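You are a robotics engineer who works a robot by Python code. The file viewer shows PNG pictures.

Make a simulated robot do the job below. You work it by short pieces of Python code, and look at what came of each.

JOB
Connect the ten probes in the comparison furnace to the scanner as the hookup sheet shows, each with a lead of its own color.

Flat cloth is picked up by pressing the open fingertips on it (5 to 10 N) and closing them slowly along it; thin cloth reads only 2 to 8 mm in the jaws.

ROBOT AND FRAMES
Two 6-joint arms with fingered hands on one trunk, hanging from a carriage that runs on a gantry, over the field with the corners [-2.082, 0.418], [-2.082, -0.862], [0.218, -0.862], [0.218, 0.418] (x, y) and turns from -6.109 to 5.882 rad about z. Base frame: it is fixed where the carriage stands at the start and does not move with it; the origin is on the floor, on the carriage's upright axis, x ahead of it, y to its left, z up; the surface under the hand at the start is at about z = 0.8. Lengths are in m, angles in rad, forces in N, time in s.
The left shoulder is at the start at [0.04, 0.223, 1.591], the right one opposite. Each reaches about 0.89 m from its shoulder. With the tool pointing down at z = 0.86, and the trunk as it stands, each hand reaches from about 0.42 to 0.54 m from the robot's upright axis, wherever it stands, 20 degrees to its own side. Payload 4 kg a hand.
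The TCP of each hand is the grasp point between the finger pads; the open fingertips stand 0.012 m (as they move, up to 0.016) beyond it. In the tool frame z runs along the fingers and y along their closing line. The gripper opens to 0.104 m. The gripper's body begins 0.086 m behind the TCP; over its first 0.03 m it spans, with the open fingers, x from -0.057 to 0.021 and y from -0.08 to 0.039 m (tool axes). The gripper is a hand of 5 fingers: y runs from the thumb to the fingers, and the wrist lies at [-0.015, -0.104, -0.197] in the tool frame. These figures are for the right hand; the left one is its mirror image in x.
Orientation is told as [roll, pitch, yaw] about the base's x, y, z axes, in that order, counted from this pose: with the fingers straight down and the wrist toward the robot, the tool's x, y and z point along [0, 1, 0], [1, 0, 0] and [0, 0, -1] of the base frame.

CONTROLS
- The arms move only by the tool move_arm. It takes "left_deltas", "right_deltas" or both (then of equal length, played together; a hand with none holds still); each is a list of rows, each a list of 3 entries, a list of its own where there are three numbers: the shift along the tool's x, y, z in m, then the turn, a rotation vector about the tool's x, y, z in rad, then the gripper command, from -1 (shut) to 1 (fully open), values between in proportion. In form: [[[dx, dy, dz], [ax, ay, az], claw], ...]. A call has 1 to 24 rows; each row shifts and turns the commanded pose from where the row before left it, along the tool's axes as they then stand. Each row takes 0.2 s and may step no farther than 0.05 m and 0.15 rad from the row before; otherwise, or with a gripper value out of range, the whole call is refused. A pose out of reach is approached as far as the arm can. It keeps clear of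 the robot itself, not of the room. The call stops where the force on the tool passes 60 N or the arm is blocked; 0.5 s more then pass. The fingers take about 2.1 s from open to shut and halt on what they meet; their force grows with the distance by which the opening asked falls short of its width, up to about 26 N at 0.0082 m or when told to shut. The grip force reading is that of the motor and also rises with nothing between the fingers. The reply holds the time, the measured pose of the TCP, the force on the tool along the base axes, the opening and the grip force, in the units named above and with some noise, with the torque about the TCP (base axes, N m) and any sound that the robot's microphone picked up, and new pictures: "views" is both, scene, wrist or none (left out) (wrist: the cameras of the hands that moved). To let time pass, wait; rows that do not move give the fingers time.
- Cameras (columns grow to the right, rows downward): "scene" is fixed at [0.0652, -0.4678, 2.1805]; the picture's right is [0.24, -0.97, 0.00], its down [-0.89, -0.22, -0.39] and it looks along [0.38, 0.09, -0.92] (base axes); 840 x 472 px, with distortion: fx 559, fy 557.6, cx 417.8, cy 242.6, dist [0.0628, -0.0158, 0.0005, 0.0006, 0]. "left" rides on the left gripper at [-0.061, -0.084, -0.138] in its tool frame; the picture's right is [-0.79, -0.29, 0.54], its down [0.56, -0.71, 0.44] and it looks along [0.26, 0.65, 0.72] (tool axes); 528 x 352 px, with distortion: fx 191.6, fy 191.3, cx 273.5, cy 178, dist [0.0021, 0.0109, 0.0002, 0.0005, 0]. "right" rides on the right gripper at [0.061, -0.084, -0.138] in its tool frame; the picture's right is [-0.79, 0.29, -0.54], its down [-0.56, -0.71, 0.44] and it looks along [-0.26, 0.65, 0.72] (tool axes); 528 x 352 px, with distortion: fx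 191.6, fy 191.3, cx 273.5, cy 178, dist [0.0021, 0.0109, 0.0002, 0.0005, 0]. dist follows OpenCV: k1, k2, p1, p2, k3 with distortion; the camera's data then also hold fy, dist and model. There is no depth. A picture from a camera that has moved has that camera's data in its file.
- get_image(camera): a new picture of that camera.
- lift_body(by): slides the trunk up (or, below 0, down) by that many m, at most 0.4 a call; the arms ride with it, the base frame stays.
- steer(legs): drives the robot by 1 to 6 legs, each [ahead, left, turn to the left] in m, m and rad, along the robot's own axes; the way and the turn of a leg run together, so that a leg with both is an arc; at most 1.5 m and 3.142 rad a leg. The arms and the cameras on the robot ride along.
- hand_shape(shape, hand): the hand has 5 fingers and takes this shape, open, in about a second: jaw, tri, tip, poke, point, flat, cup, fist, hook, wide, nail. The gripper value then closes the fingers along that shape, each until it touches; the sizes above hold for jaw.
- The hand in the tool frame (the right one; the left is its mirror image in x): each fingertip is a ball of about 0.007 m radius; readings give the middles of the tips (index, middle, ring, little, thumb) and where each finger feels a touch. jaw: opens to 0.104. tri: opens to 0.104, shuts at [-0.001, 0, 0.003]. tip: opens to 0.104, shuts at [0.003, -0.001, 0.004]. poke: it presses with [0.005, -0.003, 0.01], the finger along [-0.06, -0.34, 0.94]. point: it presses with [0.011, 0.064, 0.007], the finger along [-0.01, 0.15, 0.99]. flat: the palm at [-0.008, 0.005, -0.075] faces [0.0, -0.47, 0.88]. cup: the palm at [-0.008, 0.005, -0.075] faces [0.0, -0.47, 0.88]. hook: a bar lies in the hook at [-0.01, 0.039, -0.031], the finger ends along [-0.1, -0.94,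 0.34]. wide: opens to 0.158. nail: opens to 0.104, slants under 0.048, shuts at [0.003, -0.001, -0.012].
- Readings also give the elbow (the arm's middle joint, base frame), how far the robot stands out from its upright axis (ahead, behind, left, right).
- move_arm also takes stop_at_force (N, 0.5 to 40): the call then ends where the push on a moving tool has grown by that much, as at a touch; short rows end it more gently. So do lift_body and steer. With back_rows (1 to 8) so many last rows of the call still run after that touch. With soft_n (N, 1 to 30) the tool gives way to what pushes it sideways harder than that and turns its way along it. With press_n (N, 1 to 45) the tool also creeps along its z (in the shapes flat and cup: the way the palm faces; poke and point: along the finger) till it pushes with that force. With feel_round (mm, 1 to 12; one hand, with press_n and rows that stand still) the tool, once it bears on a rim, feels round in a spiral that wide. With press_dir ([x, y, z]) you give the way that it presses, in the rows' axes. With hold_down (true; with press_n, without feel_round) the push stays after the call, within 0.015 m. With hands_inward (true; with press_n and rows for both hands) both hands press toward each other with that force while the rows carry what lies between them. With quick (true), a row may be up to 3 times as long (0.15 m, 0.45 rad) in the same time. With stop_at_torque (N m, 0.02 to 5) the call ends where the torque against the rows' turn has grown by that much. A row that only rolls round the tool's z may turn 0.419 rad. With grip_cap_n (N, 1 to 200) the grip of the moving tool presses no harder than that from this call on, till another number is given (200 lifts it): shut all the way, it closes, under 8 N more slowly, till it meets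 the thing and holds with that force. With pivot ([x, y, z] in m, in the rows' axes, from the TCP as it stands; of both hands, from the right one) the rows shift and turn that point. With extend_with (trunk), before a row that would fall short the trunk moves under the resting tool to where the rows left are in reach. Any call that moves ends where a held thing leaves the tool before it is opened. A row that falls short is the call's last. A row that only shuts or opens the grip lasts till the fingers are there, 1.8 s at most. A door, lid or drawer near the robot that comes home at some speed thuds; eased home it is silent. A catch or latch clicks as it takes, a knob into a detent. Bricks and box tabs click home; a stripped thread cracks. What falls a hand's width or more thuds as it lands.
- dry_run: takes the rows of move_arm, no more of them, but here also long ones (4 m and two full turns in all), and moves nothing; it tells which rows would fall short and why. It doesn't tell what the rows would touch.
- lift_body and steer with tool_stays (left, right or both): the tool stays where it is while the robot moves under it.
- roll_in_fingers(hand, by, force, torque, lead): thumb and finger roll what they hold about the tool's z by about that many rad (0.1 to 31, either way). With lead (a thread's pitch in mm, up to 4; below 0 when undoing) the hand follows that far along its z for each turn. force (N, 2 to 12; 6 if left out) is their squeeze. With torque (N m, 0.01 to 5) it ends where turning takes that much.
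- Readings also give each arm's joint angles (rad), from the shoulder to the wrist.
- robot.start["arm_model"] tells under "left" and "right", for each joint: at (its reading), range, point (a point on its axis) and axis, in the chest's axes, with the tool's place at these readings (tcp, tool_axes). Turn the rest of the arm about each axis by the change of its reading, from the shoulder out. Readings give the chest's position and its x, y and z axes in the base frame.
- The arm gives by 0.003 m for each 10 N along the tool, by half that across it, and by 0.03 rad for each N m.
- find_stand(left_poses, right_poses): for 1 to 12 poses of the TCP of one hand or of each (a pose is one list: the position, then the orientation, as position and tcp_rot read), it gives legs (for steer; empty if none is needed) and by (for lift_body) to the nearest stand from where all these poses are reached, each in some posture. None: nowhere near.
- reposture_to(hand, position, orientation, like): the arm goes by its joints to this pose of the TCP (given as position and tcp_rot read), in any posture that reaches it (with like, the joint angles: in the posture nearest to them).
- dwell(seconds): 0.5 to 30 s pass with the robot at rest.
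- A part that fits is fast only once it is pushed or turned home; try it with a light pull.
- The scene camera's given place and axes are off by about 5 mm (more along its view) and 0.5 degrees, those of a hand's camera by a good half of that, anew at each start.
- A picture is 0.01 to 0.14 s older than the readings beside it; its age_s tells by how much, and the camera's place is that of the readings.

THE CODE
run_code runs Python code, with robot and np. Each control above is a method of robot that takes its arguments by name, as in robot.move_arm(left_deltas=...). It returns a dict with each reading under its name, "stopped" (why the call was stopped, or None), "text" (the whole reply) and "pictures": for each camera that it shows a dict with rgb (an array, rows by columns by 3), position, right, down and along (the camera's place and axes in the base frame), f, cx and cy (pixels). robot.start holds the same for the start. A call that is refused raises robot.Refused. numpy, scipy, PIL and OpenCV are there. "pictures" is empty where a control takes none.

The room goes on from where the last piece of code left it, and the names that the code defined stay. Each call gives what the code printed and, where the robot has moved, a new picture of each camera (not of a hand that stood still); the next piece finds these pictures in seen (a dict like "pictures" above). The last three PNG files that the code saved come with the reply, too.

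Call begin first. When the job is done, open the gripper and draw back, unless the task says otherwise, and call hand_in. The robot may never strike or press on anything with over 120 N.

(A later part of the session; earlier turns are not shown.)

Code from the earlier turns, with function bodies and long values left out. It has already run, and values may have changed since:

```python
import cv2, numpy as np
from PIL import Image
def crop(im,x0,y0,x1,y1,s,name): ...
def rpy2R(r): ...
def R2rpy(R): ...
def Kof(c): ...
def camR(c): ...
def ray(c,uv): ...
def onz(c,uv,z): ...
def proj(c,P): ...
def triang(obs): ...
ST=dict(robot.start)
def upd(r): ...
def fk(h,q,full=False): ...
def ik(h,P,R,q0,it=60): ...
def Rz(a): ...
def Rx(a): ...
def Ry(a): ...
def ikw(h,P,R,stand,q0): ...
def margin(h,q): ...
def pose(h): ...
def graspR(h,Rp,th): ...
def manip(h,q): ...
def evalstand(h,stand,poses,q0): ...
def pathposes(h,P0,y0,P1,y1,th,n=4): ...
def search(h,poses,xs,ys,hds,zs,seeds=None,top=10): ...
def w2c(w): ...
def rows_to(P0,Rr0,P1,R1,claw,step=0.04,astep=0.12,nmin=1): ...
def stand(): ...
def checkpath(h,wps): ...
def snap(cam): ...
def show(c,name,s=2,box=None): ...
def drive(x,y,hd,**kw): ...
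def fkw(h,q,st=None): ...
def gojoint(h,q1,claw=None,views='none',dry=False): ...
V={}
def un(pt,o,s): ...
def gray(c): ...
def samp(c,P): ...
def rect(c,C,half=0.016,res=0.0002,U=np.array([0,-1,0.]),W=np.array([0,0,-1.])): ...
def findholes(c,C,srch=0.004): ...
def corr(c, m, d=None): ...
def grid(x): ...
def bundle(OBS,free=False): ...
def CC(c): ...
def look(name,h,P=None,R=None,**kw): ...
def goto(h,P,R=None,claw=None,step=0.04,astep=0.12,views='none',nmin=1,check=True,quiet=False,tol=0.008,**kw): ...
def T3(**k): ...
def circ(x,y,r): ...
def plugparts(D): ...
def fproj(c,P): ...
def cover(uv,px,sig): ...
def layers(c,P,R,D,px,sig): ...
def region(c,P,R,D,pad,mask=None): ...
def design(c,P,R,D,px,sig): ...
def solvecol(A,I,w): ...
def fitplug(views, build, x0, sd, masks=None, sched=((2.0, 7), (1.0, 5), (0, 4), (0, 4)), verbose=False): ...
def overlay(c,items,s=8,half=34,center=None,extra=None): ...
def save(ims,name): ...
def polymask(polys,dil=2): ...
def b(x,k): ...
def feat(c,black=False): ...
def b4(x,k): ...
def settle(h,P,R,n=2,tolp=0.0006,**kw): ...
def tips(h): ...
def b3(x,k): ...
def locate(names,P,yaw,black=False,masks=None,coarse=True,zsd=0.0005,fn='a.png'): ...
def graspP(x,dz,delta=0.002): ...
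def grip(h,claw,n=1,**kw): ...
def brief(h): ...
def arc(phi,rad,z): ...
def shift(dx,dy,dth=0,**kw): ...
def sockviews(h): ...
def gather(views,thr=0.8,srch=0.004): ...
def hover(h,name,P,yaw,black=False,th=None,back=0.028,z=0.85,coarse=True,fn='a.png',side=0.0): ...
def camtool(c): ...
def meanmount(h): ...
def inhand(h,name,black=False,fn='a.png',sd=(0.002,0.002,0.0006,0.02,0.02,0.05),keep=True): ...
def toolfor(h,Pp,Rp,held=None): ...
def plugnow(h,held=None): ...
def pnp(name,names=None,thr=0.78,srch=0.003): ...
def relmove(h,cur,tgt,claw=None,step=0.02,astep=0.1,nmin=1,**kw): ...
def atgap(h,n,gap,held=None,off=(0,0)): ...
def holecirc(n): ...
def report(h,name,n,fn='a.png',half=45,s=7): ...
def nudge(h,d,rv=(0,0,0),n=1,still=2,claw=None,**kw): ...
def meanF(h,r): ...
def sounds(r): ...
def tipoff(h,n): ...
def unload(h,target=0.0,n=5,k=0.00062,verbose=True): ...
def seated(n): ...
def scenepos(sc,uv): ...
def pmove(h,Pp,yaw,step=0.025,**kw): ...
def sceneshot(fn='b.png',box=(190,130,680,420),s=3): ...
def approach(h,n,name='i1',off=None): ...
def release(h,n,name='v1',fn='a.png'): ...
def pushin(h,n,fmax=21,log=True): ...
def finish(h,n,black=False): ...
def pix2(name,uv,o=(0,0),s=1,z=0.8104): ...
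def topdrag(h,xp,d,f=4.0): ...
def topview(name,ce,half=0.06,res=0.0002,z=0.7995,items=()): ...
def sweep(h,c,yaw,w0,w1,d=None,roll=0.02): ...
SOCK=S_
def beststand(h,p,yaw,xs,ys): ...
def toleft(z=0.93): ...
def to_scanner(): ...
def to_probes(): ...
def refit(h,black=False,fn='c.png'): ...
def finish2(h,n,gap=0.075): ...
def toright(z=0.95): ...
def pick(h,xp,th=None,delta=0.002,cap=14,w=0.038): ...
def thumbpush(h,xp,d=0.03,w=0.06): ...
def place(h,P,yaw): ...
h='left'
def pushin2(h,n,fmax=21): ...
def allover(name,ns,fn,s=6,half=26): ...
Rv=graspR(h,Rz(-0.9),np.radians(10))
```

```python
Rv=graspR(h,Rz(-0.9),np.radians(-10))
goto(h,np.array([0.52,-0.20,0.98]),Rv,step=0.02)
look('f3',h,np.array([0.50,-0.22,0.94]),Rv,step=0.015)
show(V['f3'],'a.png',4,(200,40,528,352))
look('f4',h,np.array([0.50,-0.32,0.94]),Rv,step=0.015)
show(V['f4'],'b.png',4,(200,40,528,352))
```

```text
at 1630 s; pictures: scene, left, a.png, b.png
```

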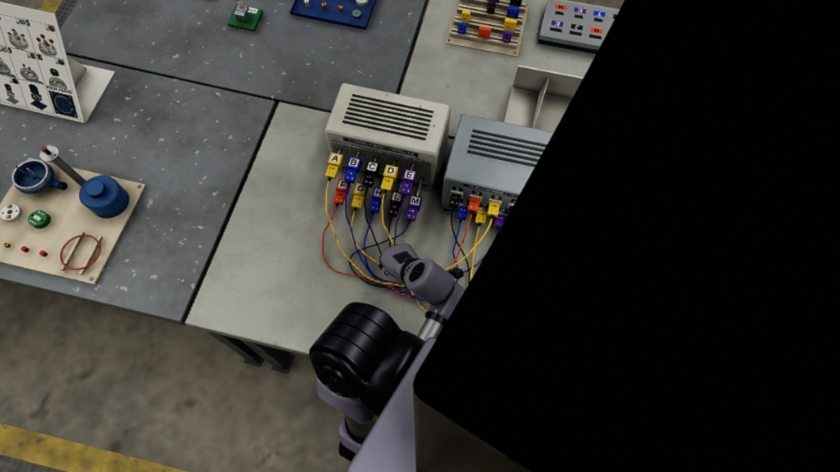

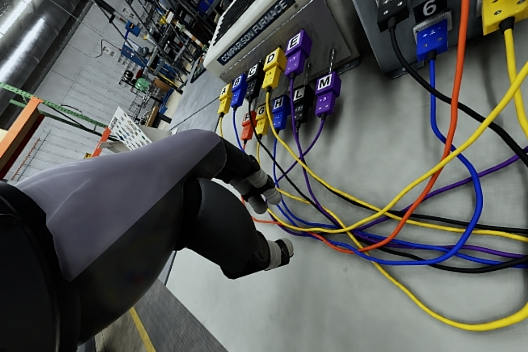

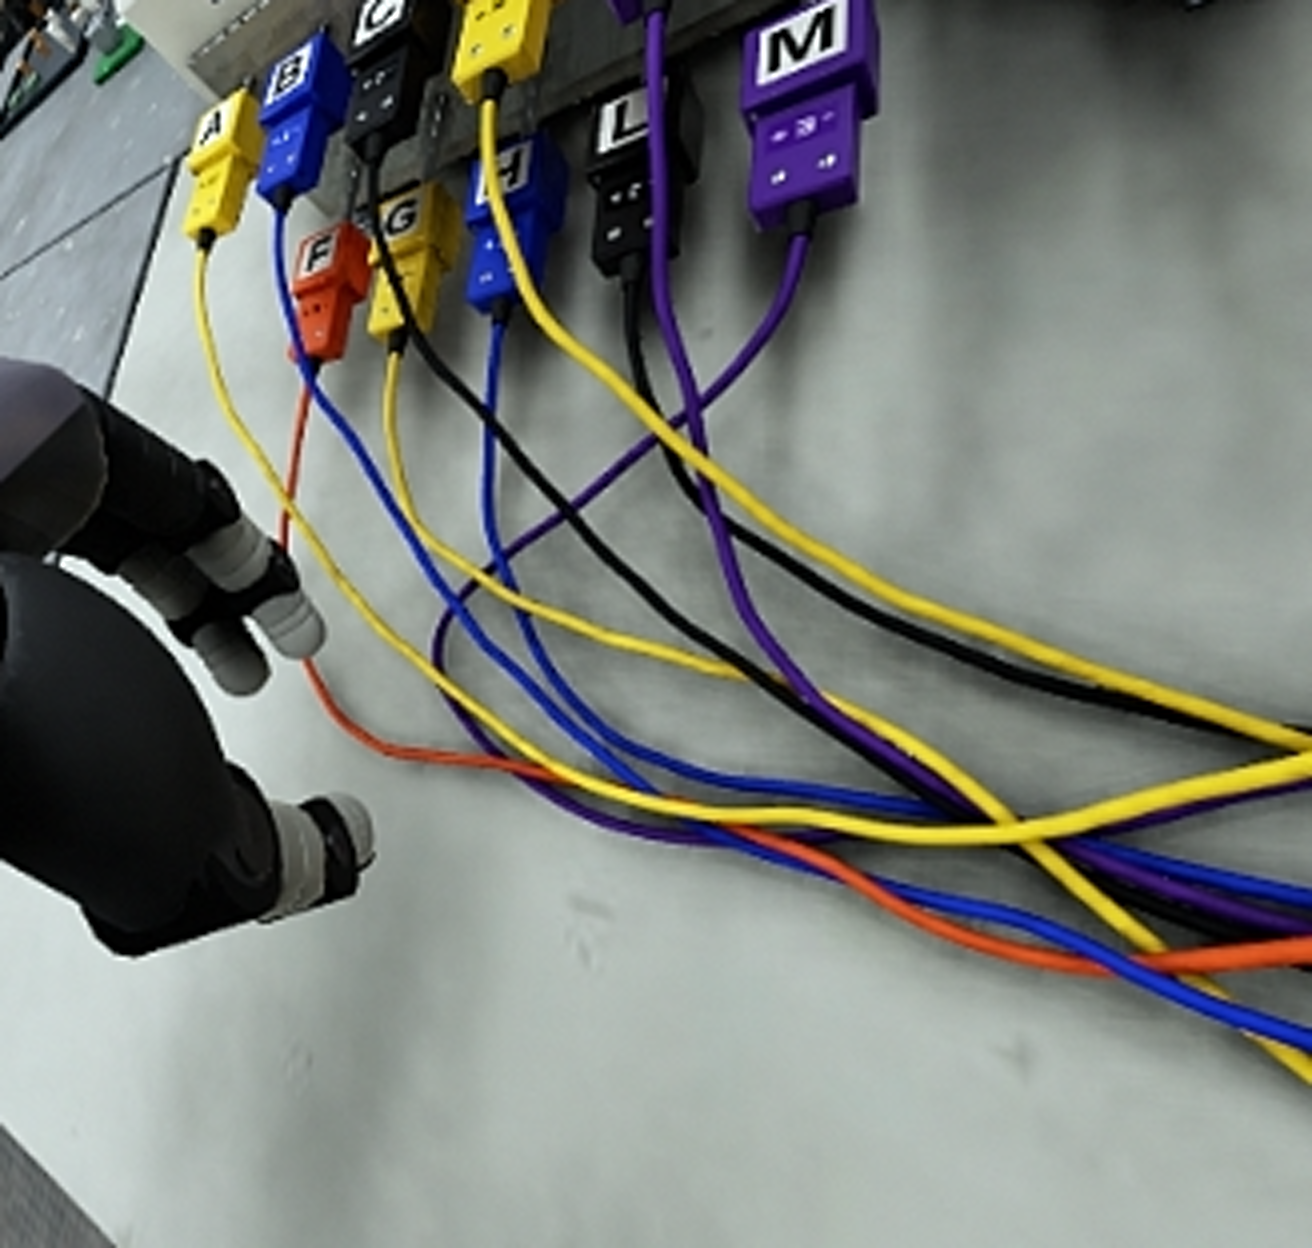

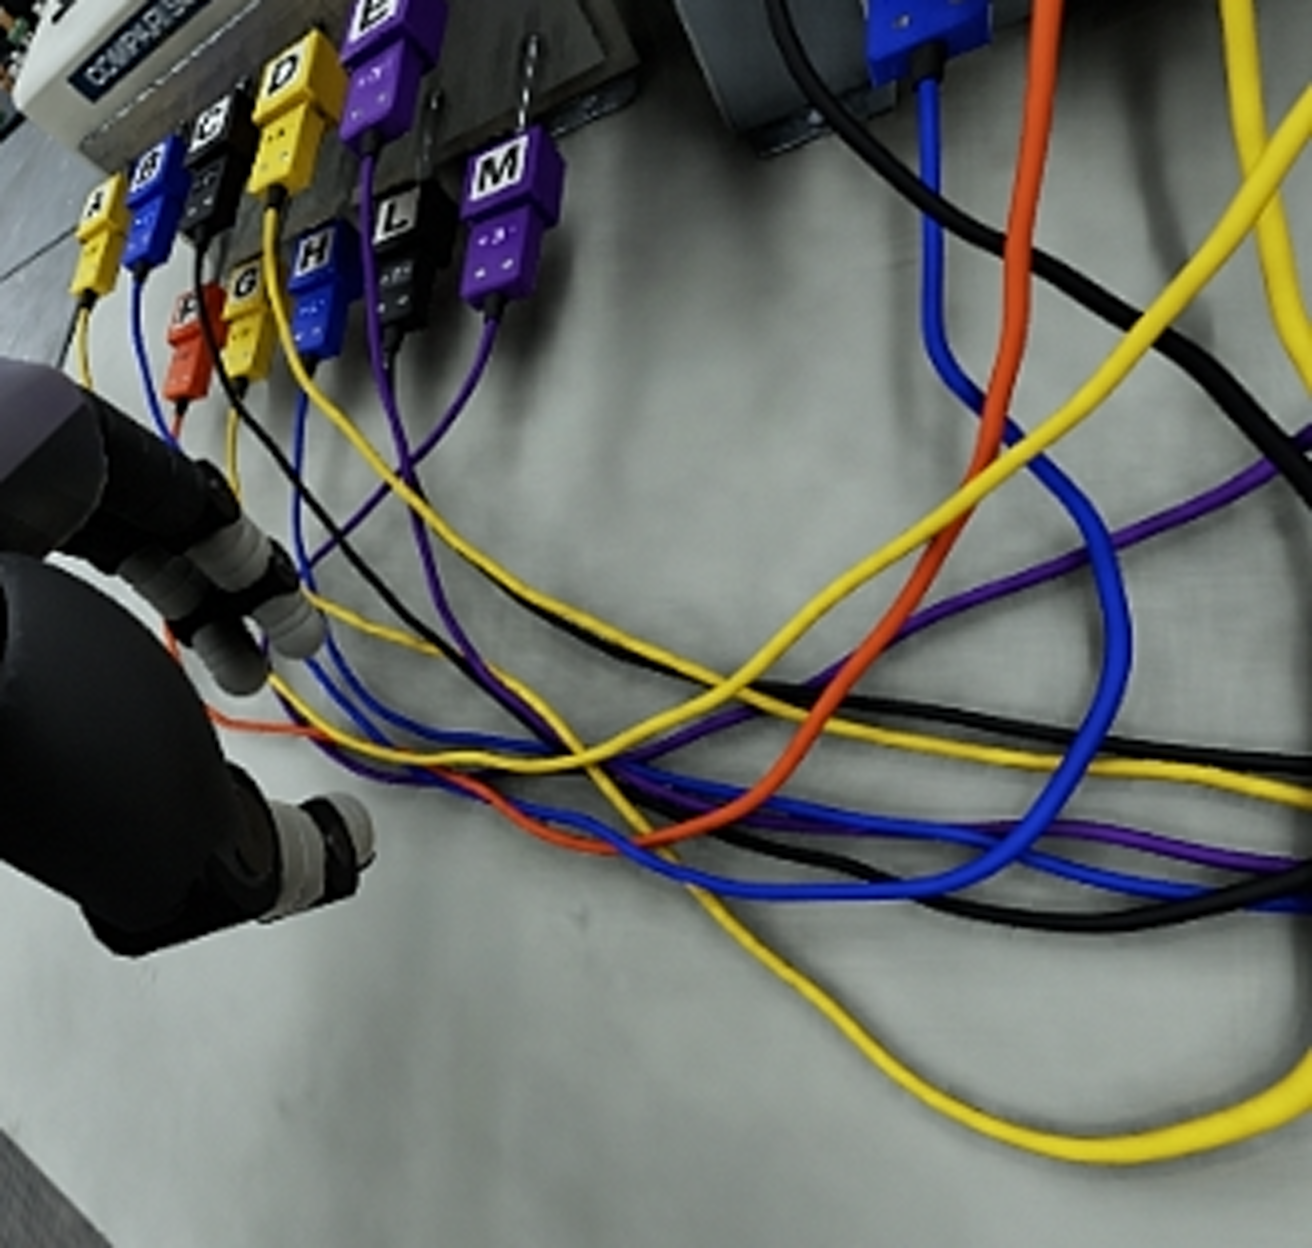

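```python
goto(h,np.array([0.50,-0.27,1.04]),graspR(h,Rz(-0.9),np.radians(5)),step=0.02)
print(pose('right')[0])
print(drive(-0.35,-0.55,-0.30))
grip('left',1,2); grip('right',1,2)
r=robot.dwell(seconds=3); upd(r); print(sounds(r))
print(pose('left')[0],pose('right')[0],ST['left_grip_width'],ST['right_grip_width'])
sc=sceneshot('b.png',(290,70,800,350),3)
s0=robot.start['pictures']['scene']['rgb']
Image.fromarray(np.vstack([s0,sc['rgb']])).save('a.png')
```

```text
[ 0.5237 -1.0361  1.2093]
[-0.3551, -0.5478, -0.316]
[]
[ 0.0435 -0.2656  1.0382] [ 0.0625 -1.0329  1.2086] 0.1009 0.0977
at 1645 s; pictures: scene, right, left, b.png, a.png
```

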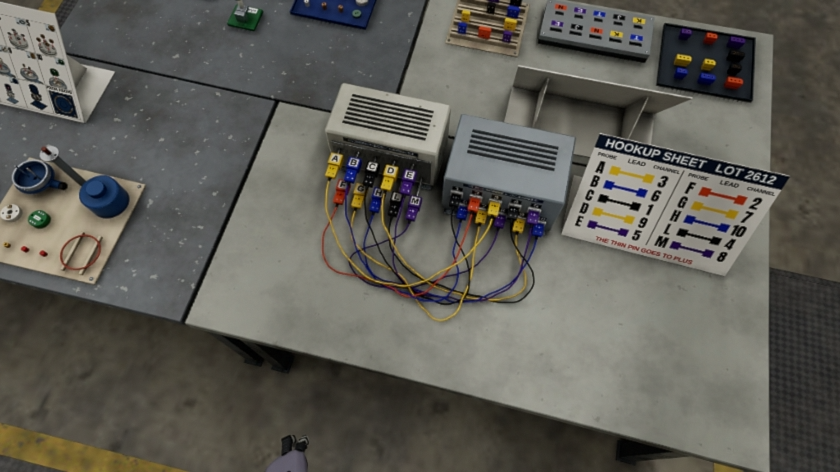

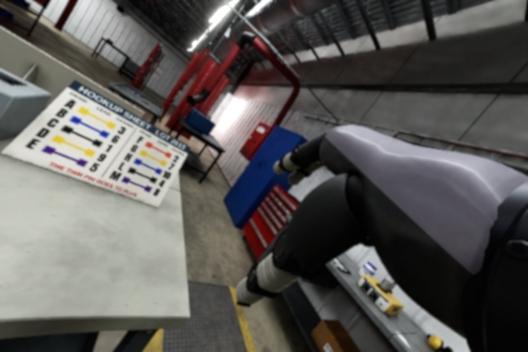

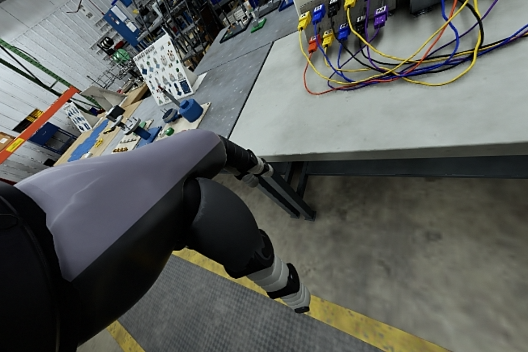

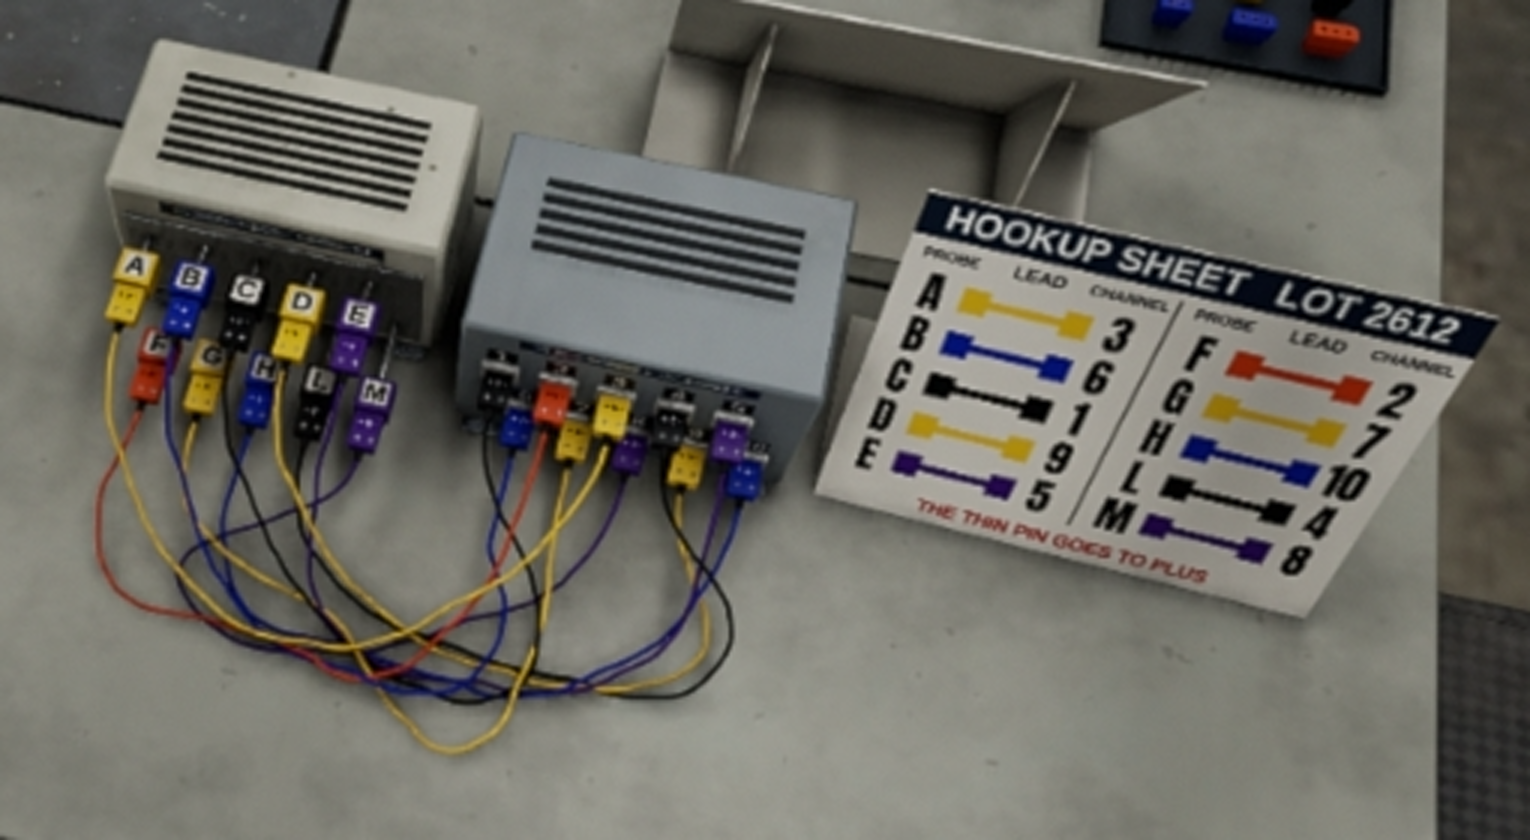

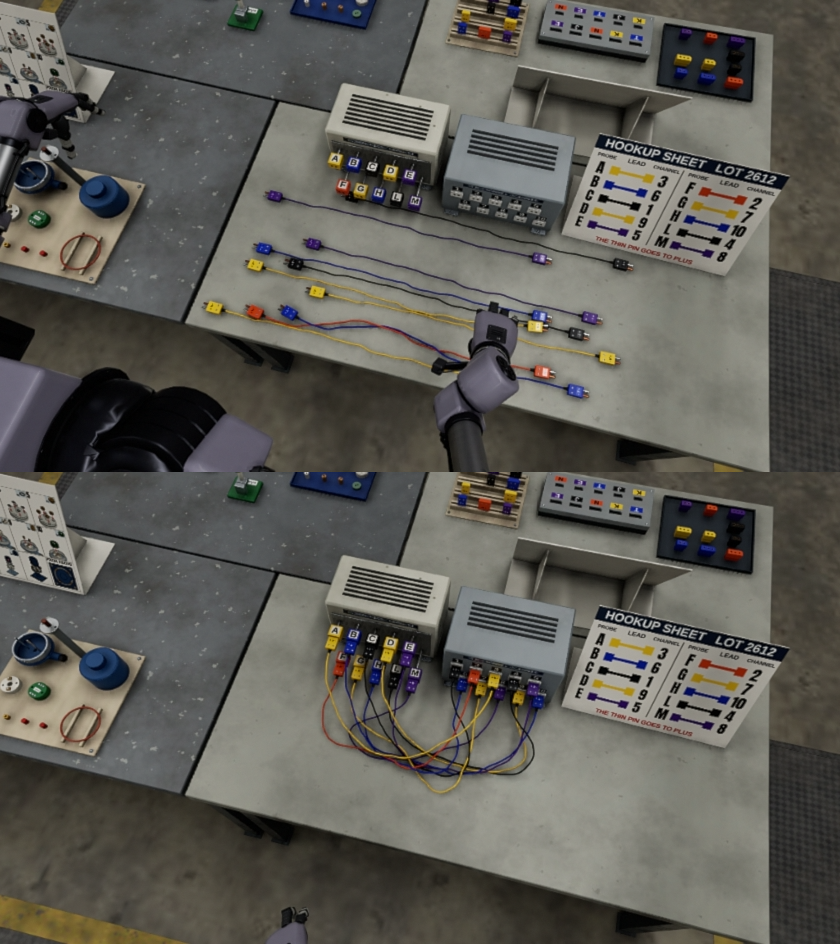

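Request:
hand_in()

```text
Handed in.
```

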